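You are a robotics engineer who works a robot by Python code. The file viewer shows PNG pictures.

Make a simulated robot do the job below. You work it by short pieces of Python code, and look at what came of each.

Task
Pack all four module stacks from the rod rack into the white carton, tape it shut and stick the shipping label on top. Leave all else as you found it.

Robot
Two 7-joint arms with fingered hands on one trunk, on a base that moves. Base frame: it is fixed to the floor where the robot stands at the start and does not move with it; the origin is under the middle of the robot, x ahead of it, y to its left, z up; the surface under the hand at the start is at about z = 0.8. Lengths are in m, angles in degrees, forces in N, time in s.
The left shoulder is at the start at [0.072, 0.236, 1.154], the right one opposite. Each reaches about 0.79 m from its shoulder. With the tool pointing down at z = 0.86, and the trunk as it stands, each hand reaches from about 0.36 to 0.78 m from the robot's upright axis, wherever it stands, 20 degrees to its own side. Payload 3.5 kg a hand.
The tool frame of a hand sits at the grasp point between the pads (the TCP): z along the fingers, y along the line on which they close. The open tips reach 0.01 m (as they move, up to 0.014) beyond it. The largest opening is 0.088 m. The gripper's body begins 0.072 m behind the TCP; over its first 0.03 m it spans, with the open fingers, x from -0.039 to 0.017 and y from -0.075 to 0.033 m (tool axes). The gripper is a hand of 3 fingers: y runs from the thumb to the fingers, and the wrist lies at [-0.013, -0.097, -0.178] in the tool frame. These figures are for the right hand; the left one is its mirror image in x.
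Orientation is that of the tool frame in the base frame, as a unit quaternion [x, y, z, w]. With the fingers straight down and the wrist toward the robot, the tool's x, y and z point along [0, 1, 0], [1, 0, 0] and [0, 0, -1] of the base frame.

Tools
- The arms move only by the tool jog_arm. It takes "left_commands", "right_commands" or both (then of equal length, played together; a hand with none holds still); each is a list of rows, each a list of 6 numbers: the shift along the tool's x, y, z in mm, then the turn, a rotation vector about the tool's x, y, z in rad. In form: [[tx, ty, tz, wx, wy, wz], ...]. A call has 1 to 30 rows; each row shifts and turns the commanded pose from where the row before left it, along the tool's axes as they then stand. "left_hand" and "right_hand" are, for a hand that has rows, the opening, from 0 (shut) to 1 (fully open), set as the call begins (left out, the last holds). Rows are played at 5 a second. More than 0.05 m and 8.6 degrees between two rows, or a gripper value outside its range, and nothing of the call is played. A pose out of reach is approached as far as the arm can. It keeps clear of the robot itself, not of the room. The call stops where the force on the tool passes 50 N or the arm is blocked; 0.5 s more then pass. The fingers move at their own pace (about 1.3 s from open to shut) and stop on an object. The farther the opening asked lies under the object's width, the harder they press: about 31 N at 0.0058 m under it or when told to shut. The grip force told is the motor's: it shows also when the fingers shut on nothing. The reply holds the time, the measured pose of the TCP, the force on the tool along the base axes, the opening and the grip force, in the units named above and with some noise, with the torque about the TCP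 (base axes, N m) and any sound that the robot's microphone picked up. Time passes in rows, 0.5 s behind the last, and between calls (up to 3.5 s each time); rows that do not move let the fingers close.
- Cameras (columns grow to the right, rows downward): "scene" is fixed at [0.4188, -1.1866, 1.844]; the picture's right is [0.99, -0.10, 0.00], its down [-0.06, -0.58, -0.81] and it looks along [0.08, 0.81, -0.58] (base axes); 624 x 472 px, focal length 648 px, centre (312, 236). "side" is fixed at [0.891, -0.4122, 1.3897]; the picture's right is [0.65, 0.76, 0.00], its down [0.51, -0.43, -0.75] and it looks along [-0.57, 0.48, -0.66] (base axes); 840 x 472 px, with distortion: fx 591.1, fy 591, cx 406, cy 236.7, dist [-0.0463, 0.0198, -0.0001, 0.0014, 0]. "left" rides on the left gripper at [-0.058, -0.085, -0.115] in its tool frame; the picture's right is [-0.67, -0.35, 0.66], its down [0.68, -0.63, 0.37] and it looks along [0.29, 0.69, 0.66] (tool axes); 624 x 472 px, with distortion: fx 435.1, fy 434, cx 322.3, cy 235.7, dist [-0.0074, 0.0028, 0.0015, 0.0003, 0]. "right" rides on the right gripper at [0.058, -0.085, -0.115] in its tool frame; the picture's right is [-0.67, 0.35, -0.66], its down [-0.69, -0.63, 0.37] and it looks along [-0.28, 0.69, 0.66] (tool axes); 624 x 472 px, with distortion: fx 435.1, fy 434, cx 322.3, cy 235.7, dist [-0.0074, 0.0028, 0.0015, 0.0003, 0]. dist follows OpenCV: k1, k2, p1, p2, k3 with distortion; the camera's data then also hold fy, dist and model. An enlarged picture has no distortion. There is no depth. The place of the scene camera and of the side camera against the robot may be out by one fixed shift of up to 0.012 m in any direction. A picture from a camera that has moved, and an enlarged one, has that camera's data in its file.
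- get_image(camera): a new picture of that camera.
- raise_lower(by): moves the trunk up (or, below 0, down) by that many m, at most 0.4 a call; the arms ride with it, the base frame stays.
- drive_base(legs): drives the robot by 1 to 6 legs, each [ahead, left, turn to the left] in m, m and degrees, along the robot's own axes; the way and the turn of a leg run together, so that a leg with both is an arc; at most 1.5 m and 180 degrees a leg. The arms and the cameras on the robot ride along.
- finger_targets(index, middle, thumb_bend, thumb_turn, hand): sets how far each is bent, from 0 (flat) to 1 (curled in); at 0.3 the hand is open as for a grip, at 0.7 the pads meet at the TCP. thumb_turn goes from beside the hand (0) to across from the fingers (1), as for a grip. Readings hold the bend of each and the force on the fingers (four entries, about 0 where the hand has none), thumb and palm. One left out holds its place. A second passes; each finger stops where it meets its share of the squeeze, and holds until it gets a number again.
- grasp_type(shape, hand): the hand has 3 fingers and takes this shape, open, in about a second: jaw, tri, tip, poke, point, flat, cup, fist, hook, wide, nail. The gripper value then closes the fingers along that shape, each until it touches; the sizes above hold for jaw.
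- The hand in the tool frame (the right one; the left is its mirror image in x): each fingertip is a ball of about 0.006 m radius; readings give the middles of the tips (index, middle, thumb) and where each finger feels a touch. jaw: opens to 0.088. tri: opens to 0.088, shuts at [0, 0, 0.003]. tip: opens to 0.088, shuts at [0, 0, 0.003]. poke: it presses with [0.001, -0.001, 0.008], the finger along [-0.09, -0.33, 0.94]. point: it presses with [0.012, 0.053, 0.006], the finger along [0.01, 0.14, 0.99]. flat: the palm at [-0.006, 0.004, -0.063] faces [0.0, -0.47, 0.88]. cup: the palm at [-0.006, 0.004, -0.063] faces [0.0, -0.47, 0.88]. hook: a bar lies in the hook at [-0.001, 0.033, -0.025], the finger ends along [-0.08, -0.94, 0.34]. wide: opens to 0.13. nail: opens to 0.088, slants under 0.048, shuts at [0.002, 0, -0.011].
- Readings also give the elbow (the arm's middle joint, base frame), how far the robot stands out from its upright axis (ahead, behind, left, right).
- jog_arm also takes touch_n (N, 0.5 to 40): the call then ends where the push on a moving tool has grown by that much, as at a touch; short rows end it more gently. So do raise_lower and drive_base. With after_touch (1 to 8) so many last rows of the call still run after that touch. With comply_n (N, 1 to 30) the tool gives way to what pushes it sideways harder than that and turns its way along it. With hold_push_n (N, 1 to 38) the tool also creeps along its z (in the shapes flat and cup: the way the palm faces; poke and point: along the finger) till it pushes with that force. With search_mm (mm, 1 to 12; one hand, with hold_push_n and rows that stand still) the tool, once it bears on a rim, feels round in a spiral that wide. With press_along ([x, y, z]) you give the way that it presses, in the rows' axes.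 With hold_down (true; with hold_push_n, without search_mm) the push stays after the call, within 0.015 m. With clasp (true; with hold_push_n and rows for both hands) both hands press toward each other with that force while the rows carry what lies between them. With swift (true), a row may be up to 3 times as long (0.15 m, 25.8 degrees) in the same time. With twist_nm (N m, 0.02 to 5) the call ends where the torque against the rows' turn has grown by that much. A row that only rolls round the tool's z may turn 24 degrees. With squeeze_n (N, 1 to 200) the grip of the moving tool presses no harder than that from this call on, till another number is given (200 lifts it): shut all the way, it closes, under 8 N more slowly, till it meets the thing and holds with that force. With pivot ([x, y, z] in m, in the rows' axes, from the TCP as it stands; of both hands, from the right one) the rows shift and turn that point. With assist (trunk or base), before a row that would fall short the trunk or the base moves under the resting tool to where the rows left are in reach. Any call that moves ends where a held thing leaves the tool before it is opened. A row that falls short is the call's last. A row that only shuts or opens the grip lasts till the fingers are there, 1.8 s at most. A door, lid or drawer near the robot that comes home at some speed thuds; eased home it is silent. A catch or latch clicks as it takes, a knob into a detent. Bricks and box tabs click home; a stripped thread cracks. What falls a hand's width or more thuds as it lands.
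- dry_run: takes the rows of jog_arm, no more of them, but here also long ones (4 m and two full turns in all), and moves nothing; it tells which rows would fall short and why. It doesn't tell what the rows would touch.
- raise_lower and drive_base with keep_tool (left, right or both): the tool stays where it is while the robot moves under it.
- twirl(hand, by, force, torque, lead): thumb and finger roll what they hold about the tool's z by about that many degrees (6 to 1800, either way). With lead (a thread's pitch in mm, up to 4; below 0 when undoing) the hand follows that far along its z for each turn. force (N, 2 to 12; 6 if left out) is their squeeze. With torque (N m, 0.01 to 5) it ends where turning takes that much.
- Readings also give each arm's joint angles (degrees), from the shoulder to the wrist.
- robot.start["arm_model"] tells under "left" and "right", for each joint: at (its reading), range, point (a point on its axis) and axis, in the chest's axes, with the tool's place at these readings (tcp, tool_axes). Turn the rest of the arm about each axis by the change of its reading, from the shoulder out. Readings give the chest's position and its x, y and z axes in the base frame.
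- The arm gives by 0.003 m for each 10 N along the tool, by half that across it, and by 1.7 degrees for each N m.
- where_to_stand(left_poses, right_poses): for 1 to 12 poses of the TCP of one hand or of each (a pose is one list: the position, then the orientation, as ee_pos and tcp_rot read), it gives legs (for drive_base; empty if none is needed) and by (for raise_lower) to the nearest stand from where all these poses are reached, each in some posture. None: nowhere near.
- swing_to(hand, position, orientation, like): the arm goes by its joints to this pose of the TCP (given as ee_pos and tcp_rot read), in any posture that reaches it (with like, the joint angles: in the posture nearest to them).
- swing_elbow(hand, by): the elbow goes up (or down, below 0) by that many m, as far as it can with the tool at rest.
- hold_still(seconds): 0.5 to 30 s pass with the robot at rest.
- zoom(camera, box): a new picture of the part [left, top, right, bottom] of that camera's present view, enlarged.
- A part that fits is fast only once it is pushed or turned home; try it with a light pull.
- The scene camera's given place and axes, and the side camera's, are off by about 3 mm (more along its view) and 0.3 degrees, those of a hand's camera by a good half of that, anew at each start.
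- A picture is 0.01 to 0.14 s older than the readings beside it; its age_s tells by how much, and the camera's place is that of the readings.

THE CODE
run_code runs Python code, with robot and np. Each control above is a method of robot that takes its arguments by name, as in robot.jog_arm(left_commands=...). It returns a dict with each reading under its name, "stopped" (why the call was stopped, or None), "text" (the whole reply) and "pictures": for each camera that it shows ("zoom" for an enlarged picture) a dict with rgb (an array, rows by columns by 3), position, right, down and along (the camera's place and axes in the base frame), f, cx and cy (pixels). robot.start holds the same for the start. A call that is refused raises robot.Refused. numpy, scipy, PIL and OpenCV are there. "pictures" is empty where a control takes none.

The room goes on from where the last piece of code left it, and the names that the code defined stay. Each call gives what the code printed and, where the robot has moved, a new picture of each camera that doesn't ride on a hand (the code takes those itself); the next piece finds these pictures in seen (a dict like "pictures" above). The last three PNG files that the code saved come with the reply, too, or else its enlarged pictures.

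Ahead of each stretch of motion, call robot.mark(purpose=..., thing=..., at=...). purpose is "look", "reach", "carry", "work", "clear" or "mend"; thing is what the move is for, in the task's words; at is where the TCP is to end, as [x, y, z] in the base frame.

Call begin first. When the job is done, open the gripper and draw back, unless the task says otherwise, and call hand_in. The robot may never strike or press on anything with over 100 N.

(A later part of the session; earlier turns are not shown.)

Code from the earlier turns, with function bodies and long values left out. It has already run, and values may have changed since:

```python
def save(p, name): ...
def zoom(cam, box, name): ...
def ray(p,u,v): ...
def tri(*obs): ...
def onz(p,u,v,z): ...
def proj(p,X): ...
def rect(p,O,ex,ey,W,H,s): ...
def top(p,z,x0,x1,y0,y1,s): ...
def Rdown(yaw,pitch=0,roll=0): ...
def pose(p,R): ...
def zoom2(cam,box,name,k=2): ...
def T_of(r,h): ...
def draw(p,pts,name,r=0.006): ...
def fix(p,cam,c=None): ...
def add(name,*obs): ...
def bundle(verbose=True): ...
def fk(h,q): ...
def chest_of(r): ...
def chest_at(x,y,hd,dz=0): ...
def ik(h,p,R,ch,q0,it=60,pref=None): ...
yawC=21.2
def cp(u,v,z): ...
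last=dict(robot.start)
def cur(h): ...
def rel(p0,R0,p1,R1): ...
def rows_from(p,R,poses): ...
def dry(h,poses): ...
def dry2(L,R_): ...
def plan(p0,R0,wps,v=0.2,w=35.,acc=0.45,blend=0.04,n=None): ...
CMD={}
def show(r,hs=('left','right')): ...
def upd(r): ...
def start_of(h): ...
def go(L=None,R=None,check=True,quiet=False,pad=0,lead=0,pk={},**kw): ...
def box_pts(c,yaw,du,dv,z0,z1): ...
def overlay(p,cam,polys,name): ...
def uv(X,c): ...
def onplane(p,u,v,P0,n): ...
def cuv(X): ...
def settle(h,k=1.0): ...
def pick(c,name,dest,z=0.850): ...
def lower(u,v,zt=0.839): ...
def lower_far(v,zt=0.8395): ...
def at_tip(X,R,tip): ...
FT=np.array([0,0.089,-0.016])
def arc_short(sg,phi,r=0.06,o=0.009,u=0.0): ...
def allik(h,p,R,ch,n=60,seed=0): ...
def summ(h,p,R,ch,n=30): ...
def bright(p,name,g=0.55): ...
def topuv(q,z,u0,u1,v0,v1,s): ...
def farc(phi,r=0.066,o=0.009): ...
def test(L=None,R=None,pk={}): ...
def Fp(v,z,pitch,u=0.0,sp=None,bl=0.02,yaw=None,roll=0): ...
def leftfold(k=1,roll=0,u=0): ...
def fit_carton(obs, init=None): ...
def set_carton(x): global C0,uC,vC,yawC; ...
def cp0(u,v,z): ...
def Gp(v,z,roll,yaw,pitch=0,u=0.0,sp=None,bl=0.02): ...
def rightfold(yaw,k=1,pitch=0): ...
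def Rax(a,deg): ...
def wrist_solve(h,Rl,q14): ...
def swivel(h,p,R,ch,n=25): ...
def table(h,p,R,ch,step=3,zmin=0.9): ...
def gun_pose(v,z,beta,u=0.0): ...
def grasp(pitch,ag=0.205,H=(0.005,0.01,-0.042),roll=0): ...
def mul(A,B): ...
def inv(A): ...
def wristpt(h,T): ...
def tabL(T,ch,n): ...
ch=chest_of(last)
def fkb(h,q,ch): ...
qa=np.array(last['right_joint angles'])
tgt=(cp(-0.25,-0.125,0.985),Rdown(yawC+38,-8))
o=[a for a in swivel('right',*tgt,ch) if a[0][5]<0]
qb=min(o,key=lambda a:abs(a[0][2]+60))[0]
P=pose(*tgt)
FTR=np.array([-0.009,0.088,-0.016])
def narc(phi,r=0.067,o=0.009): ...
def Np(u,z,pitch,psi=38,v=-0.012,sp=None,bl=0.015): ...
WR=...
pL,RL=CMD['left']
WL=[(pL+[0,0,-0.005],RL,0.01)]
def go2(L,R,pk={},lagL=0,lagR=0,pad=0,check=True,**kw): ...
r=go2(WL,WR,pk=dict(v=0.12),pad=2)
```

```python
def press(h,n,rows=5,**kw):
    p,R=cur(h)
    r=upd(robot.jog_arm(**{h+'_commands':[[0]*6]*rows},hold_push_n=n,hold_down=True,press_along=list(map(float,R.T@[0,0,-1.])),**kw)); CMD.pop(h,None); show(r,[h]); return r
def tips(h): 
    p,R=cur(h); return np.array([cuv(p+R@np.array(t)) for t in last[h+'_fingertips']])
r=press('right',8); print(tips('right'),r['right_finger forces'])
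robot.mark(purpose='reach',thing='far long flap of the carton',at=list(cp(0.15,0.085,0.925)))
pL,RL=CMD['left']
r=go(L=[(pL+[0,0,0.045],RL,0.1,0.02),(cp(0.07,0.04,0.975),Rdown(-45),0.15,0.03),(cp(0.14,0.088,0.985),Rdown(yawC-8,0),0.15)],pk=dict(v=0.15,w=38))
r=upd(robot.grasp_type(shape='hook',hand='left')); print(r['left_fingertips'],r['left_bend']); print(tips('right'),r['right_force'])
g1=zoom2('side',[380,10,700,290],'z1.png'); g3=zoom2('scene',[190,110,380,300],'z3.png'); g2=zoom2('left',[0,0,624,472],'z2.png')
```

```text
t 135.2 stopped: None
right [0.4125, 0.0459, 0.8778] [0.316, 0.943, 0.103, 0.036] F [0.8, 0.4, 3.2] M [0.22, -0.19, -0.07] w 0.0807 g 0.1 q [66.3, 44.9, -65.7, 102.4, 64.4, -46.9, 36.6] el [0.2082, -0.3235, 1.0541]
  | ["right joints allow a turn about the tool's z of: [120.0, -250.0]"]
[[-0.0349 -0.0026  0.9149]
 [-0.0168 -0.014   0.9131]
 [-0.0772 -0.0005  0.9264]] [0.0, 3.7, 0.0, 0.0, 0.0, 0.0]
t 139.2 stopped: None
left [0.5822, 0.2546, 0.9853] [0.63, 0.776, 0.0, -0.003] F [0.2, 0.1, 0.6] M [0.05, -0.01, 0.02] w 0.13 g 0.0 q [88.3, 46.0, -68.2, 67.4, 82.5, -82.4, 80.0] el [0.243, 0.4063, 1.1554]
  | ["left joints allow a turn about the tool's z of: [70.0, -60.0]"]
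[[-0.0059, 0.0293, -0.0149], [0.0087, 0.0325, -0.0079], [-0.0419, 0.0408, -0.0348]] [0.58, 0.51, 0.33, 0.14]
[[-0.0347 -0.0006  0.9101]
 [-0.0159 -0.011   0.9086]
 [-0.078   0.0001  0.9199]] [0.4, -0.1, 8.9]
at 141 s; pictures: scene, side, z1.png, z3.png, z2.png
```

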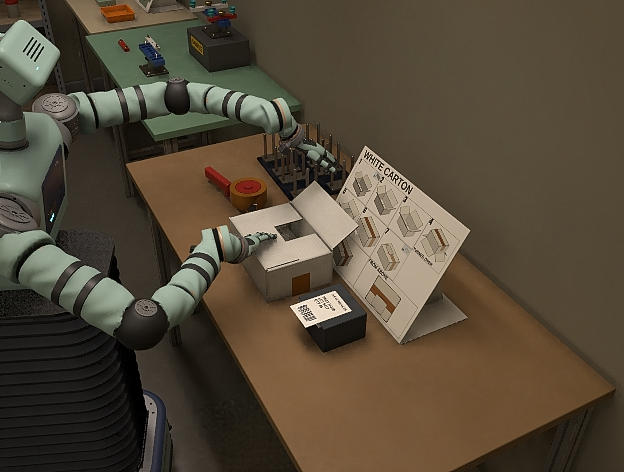

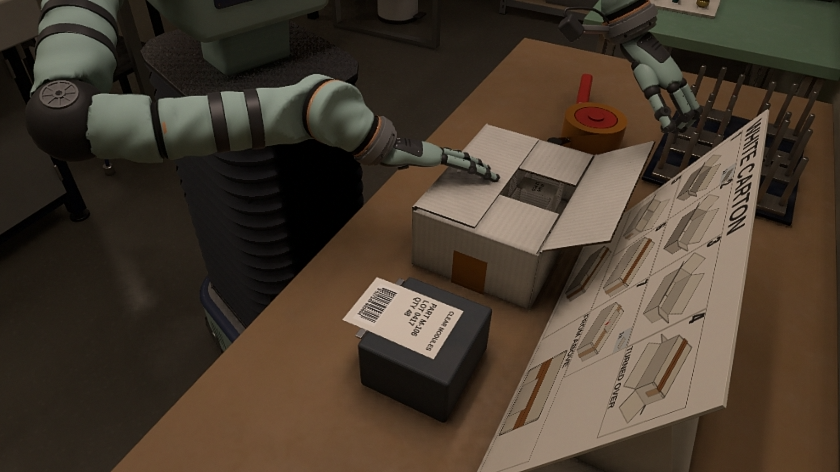

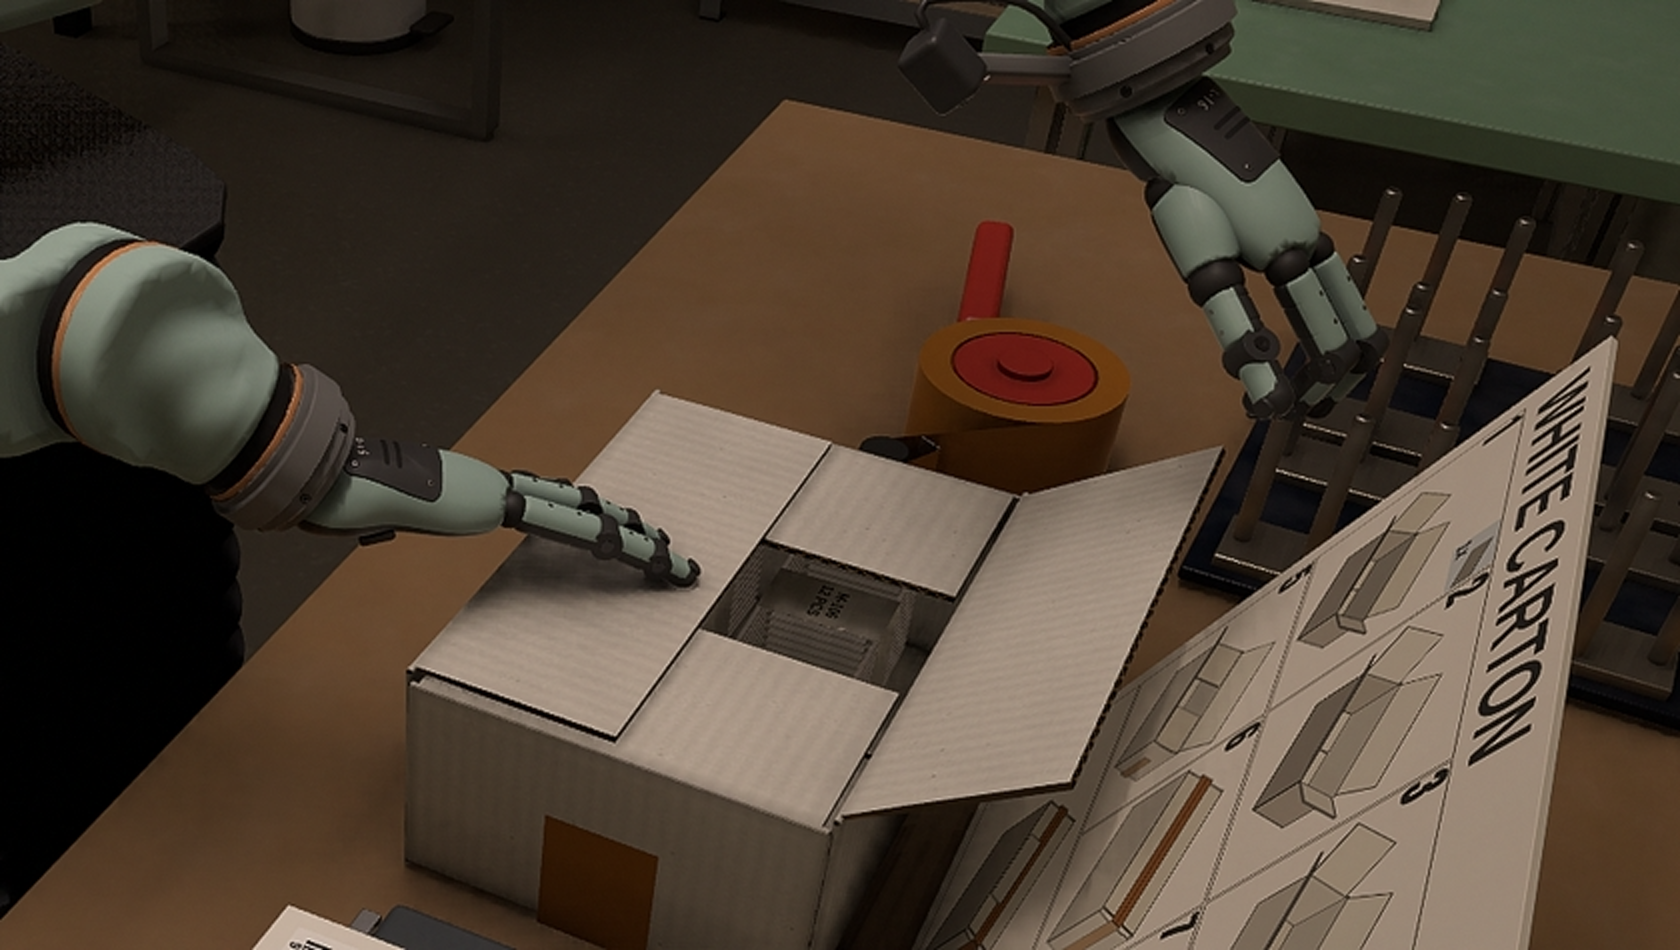

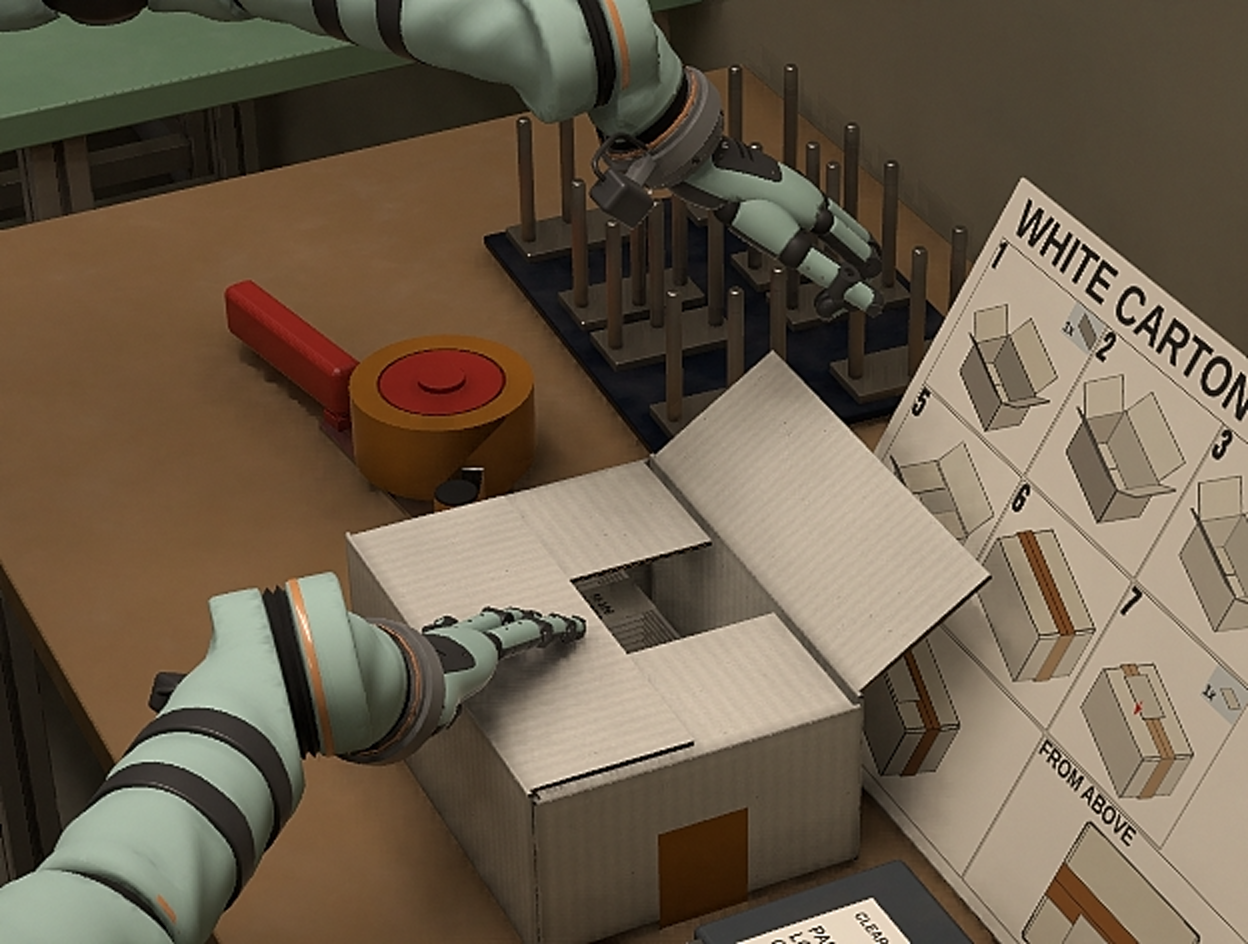

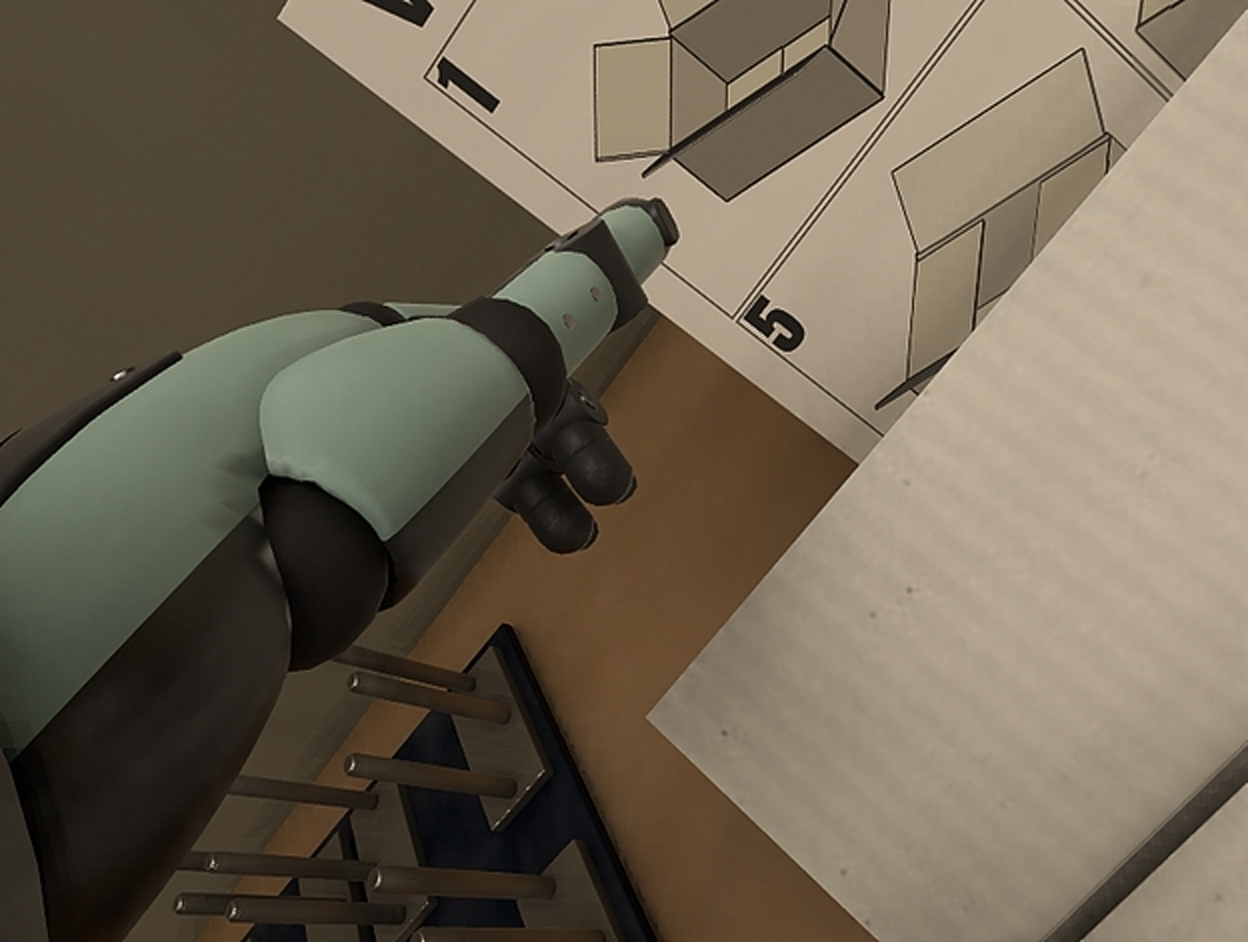

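```python
HM=np.array([0.0087,0.0325,-0.008])
def karc(phi,r=0.068,o=0.009):
    a=np.radians(phi); return 0.086-r*np.cos(a)+o*np.sin(a), 0.905+r*np.sin(a)+o*np.cos(a)
def Kp(u,z,dyaw,pitch=0,v=0.094,sp=None,bl=0.015):
    p,R=at_tip(cp(u,v,z),Rdown(yawC+dyaw,pitch),HM); return (p,R,sp,bl)
WL=[Kp(0.1765,0.975,-8,sp=0.06),Kp(0.1765,0.932,-8,sp=0.08,bl=0.008),Kp(*karc(146,o=0.016),-8,sp=0.05,bl=0.006),Kp(*karc(128,o=0.015),-9,sp=0.06),Kp(*karc(108,o=0.014),-11,sp=0.07),Kp(*karc(88,o=0.012),-15,sp=0.07),Kp(*karc(65,o=0.010),-22,sp=0.07),Kp(*karc(42,r=0.066,o=0.008),-30,sp=0.07),Kp(*karc(20,r=0.064,o=0.007),-38,sp=0.06),Kp(0.024,0.912,-45,sp=0.04)]
print(test(L=WL,pk=dict(v=0.1)))
robot.mark(purpose='work',thing='far long flap of the carton',at=list(WL[-1][0]))
r=go(L=WL,pk=dict(v=0.1),pad=1)
print(tips('left'),r['left_finger forces'],r.get('left_touch')); print(tips('right'),r['right_force'])
g1=zoom2('side',[300,20,670,300],'z1.png'); g3=zoom2('scene',[170,140,360,310],'z3.png'); g2=zoom2('right',[0,0,624,472],'z2.png')
```

```text
(22, ['every row is in reach'])
t 145.9 stopped: None
left [0.4384, 0.2248, 0.9045] [0.844, 0.537, -0.001, 0.001] F [1.4, -0.7, 3.6] M [0.01, -0.09, -0.03] w 0.0399 g 0.0 q [71.3, 63.8, -67.5, 106.4, 75.4, -62.1, 58.7] el [0.1768, 0.5044, 1.1217]
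  | ["left joints allow a turn about the tool's z of: [130.0, -80.0]"]
[[ 0.0092  0.0846  0.9181]
 [ 0.0229  0.0939  0.9124]
 [-0.0064  0.0517  0.9394]] [0.1, 3.7, 0.0, 0.1, 0.1, 0.1] [None, [0.0051, 0.0286, -0.0017], None]
[[-0.0356 -0.001   0.9106]
 [-0.0175 -0.012   0.9073]
 [-0.0788 -0.0003  0.9204]] [0.6, 0.8, 7.4]
at 146 s; pictures: scene, side, z1.png, z3.png, z2.png
```

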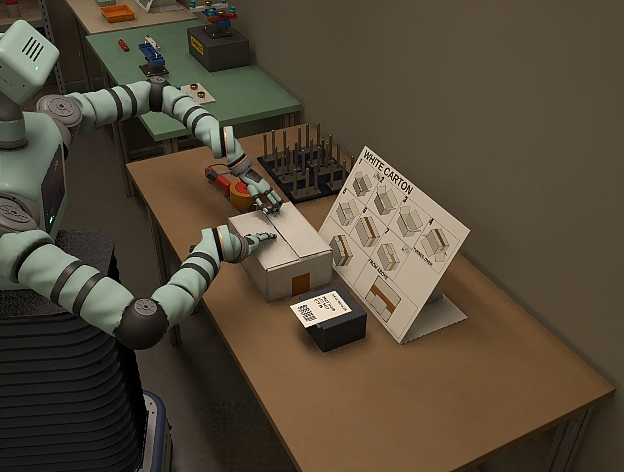

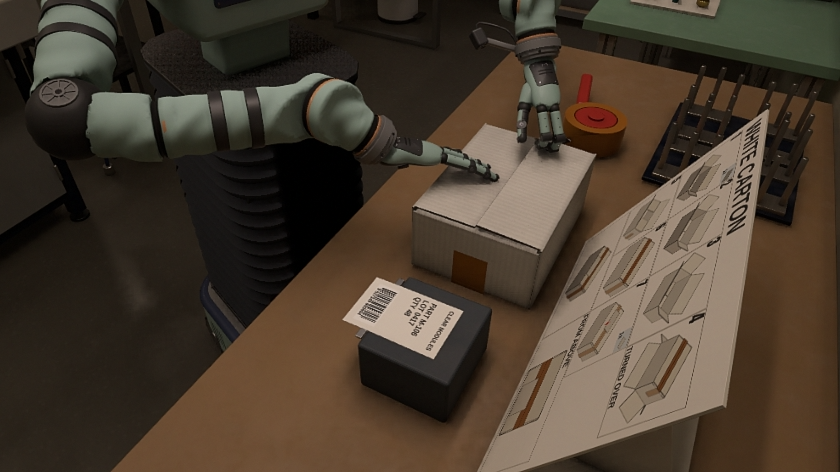

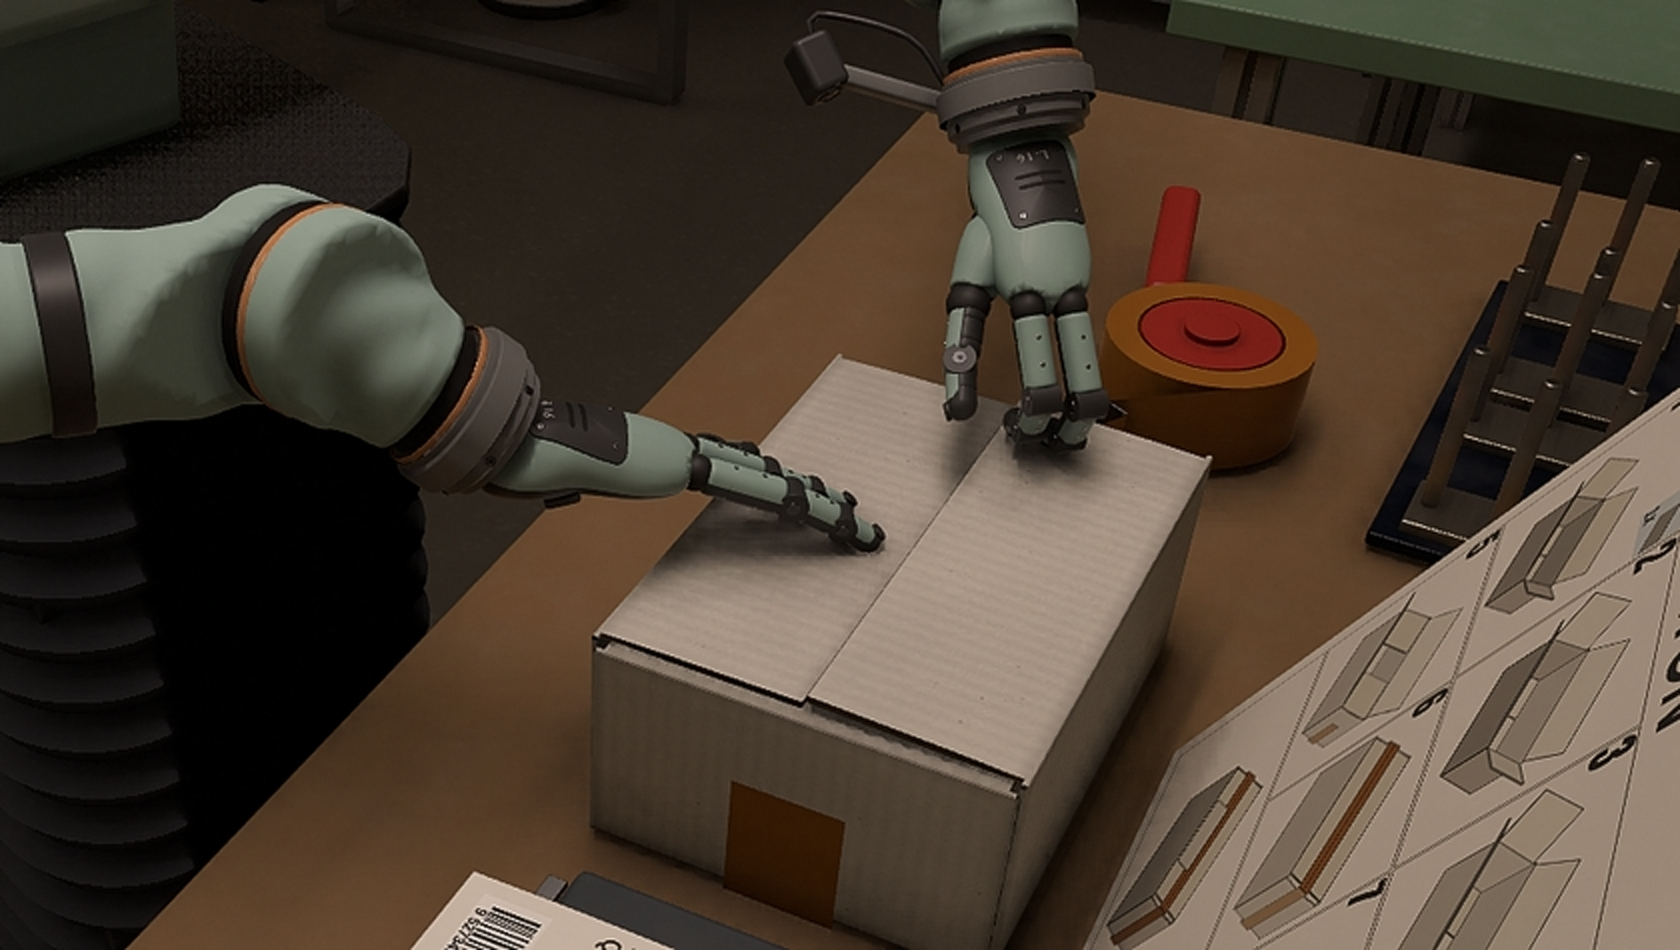

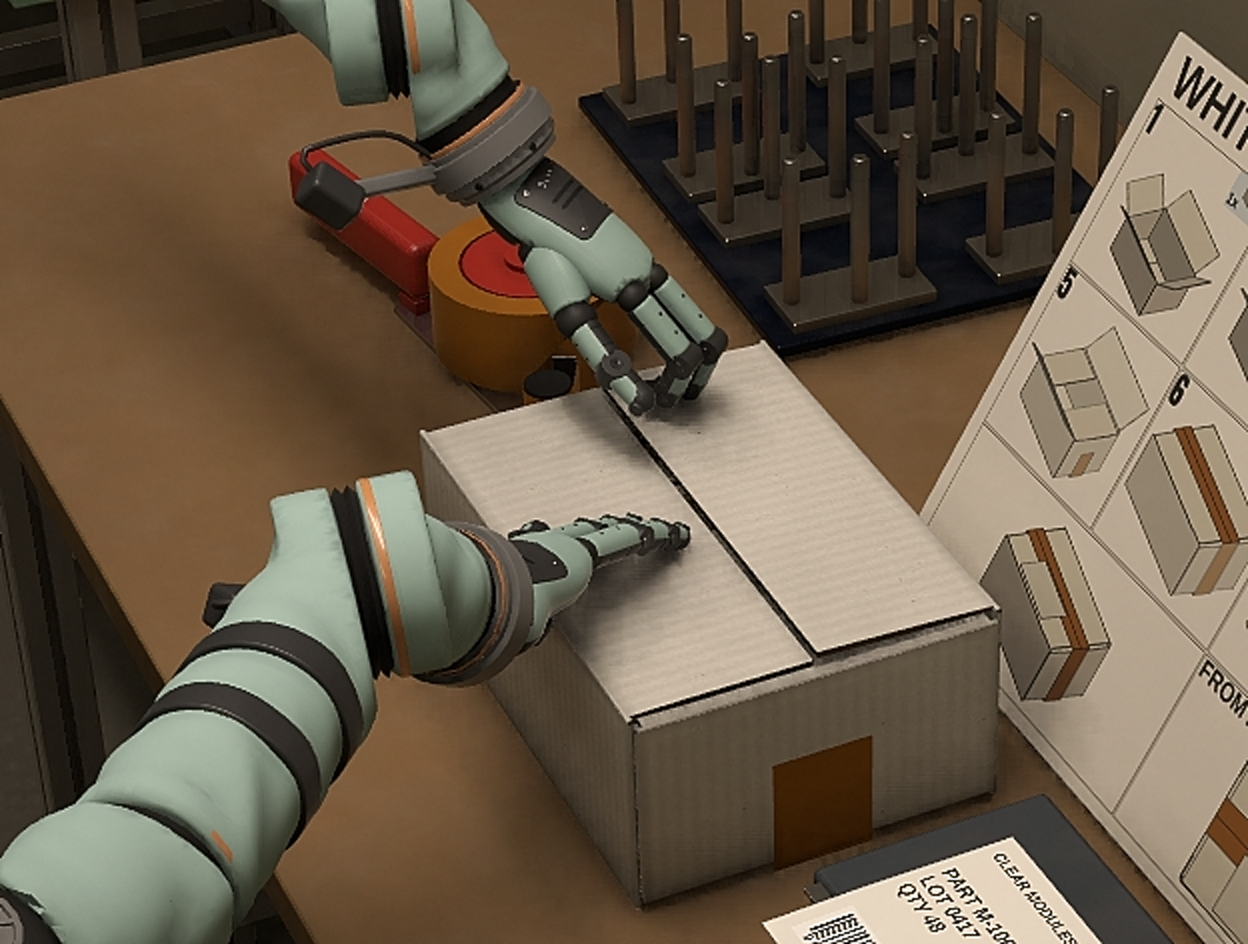

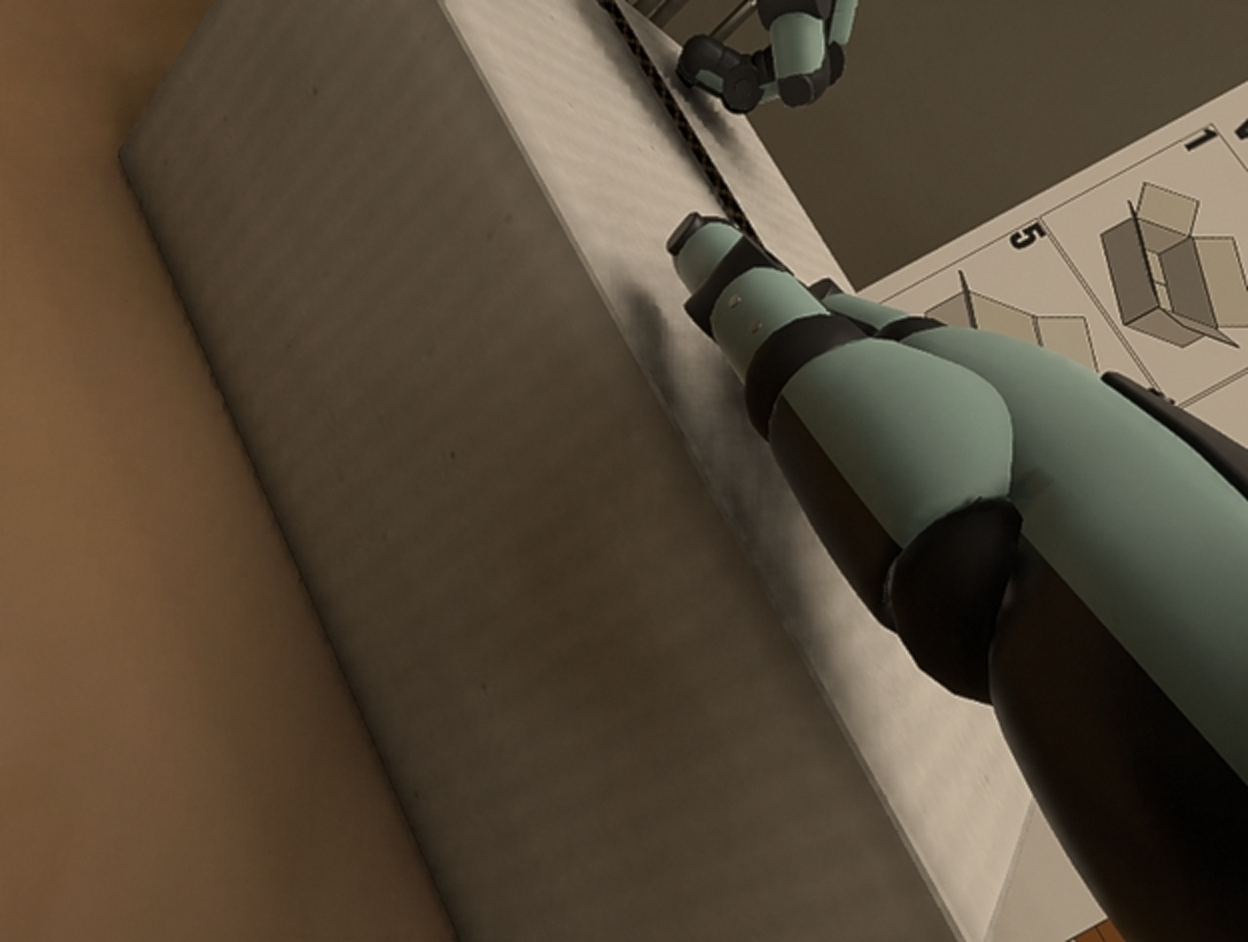

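```python
import inspect
p1=zoom2('side',[300,20,670,300],'a.png')
p2=zoom2('scene',[170,140,360,310],'b.png')
print(cur('left')); print(cur('right'))
print(last.keys())
```

```text
(array([0.4384, 0.2248, 0.9045]), array([[ 0.4237,  0.9058, -0.0006],
       [ 0.9058, -0.4237, -0.0028],
       [-0.0028,  0.0006, -1.    ]]))
(array([0.4114, 0.0462, 0.8712]), array([[-0.7987,  0.585 ,  0.1409],
       [ 0.6017,  0.7774,  0.1833],
       [-0.0023,  0.2311, -0.9729]]))
dict_keys(['stopped', 'text', 'time', 'left_ee_pos', 'left_tcp_rot', 'left_force', 'left_moment', 'left_gripper_width', 'left_grasp_force', 'left_shape', 'left_bend', 'left_finger forces', 'left_fingertips', 'left_joint angles', 'left_elbow', 'right_ee_pos', 'right_tcp_rot', 'right_force', 'right_moment', 'right_gripper_width', 'right_grasp_force', 'right_shape', 'right_bend', 'right_finger forces', 'right_fingertips', 'right_joint angles', 'right_elbow', 'trunk travel left (down, up)', 'robot x, y, heading', 'stands out', 'chest position', 'chest axes', 'pictures', 'arm_model', "left joints allow a turn about the tool's z of", "right joints allow a turn about the tool's z of", 'left_mean force', 'left_touch', 'right_mean force', 'stopped in row 7 (left hand)', 'stopped in row 6 (left hand)', 'stopped in row 12 (left hand)', 'stopped in row 13 (left hand)', 'right_touch', 'right_still pressing with'])
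at 146 s; pictures: a.png, b.png
```

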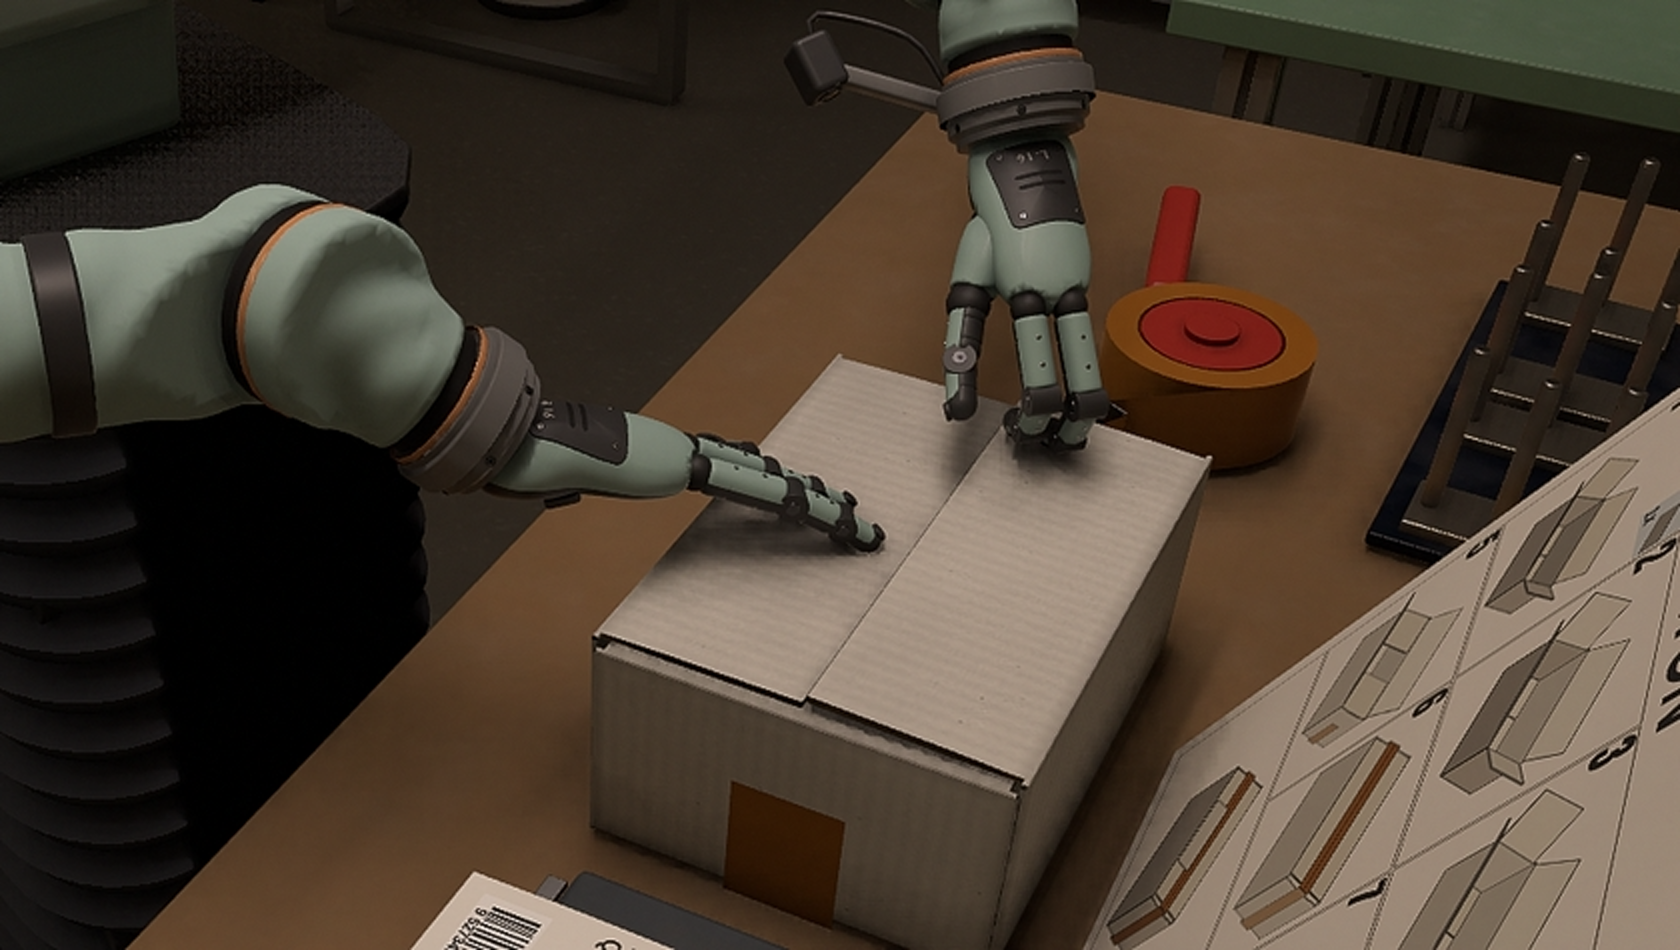

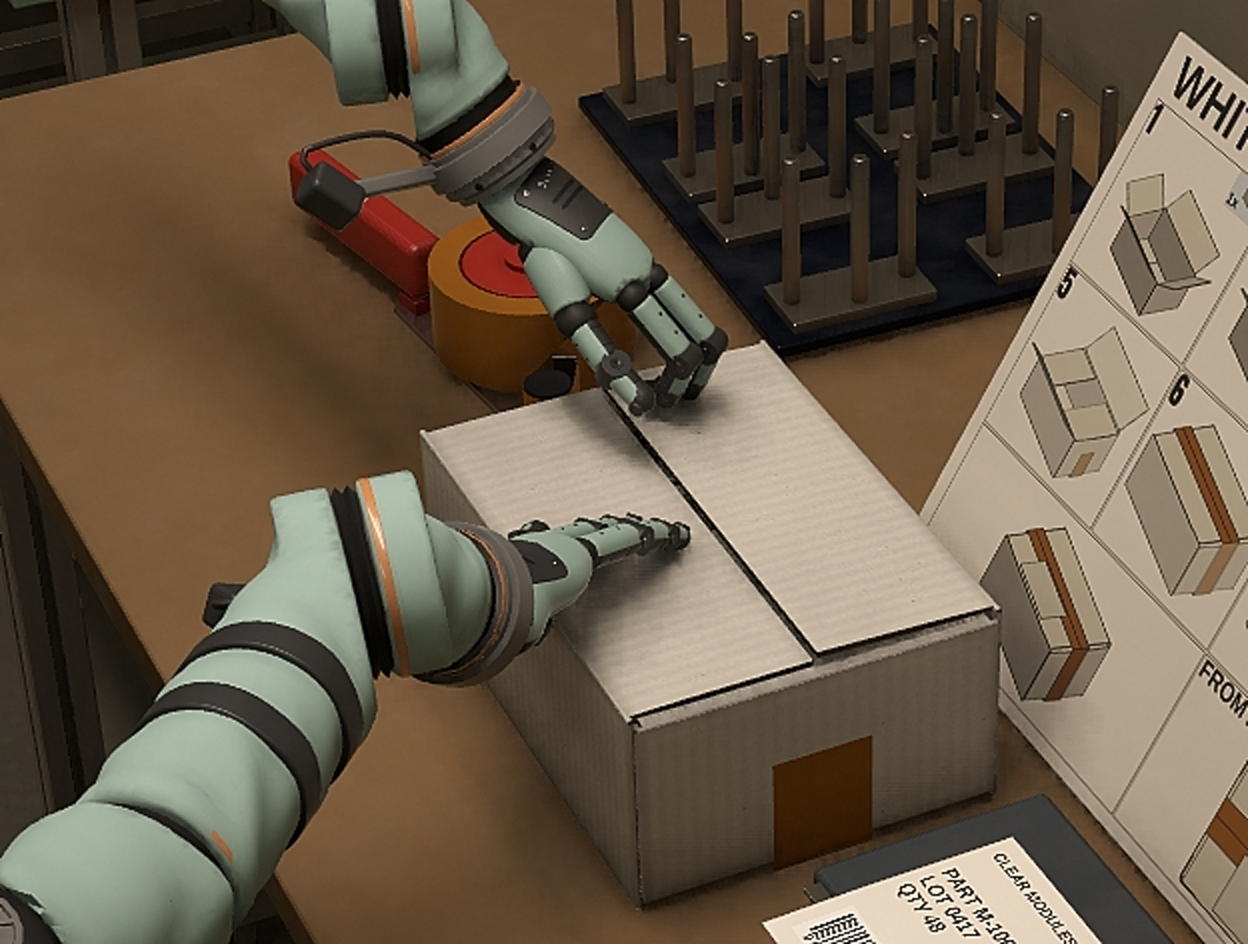

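```python
print(FTR, last['right_fingertips'], last['right_bend'])
pR,RR=cur('right'); print('nominal tip',cuv(pR+RR@np.array(FTR)))
R1=Rdown(yawC+25,-26,3)
for t in ([0.0096,0.0794,-0.0204],[-0.010,0.090,-0.0163],[0.034,0.048,-0.039]):
    p1,_=at_tip(cp(0.027,0,0.911),R1,FTR); print(cuv(p1+R1@np.array(t)).round(4))
Rm=Rdown(yawC+31,-16,1)
W=[at_tip(cp(-0.014,-0.010,0.916),Rm,FTR)+(0.08,0.01), at_tip(cp(0.022,-0.001,0.917),R1,FTR)+(0.1,0.01), at_tip(cp(0.027,0,0.911),R1,FTR)+(0.05,)]
print(test(R=W))
```

```text
[-0.009  0.088 -0.016] [[0.0102, 0.0809, -0.0213], [-0.0088, 0.0891, -0.0159], [0.0342, 0.0482, -0.0392]] [0.0, 0.0, 0.32, 0.0]
nominal tip [-0.0183 -0.0127  0.9071]
[0.0101 0.0124 0.9121]
[ 0.029  -0.0002  0.9121]
[-0.0332  0.018   0.9161]
(6, ['every row is in reach'])
at 146 s; pictures: scene, side
```

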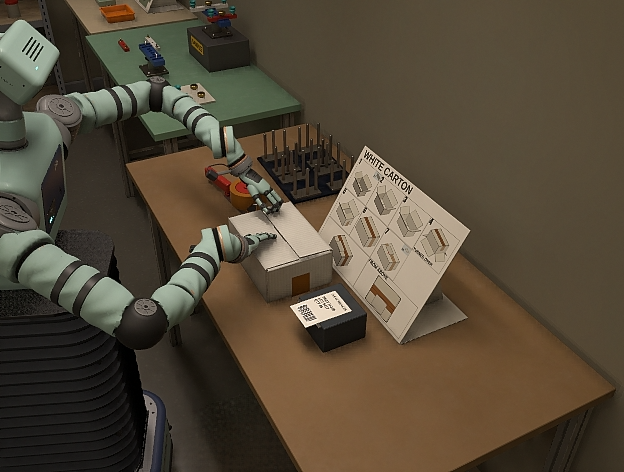

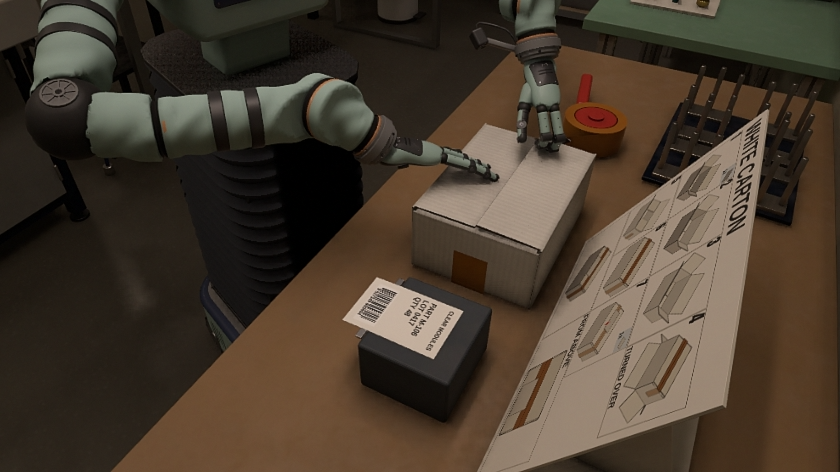

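```python
robot.mark(purpose="work",thing="carton flaps",at=[float(x) for x in cur('left')[0]-[0,0,0.003]])
press('left',7,rows=4)
R1=Rdown(yawC+25,-26,0)
Rm=Rdown(yawC+31,-16,0)
W=[at_tip(cp(-0.015,-0.010,0.915),Rm,FTR)+(0.08,0.01), at_tip(cp(0.015,-0.001,0.917),R1,FTR)+(0.1,0.008), at_tip(cp(0.019,0,0.911),R1,FTR)+(0.05,)]
robot.mark(purpose="work",thing="carton flaps",at=[float(x) for x in W[-1][0]])
go(R=W)
print(tips('right'),tips('left'))
press('right',10)
print(tips('right'),tips('left'))
p1=zoom2('side',[300,20,670,300],'a.png')
p2=zoom2('scene',[170,140,360,310],'b.png')
```

```text
t 146.8 stopped: None
left [0.4385, 0.2256, 0.9023] [0.844, 0.537, -0.001, 0.0] F [1.8, -0.1, 3.8] M [-0.02, -0.12, 0.0] w 0.0395 g 0.0 q [71.0, 63.7, -67.6, 106.3, 75.0, -61.9, 58.8] el [0.1759, 0.5016, 1.1212]
  | ["left joints allow a turn about the tool's z of: [130.0, -80.0]"]
t 148.5 stopped: None
right [0.4393, 0.086, 0.8565] [0.37, 0.903, 0.202, 0.084] F [-1.5, -0.3, 4.9] M [0.25, -0.28, 0.0] w 0.0 g 0.1 q [54.6, 33.6, -57.4, 96.1, 36.3, -40.7, 45.6] el [0.1852, -0.2885, 0.9821]
  | ["right joints allow a turn about the tool's z of: [80.0, -20.0]"]
[[ 0.0031  0.0152  0.9123]
 [ 0.0184  0.0017  0.9089]
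 [-0.0431  0.0204  0.913 ]] [[ 0.0096  0.0847  0.9145]
 [ 0.0236  0.0935  0.9098]
 [-0.0062  0.0518  0.9357]]
t 150.1 stopped: None
right [0.4408, 0.0858, 0.8547] [0.371, 0.902, 0.203, 0.083] F [-0.9, -0.5, 6.9] M [0.31, -0.17, -0.01] w 0.0805 g 0.1 q [54.6, 33.3, -57.5, 95.5, 36.3, -40.3, 45.3] el [0.1843, -0.287, 0.9819]
  | ["right joints allow a turn about the tool's z of: [80.0, -20.0]"]
[[ 0.0021  0.0135  0.912 ]
 [ 0.0197  0.0002  0.9096]
 [-0.0417  0.0195  0.9113]] [[ 0.0082  0.0856  0.9147]
 [ 0.0225  0.0937  0.9105]
 [-0.0076  0.0527  0.9358]]
at 150 s; pictures: scene, side, a.png, b.png
```

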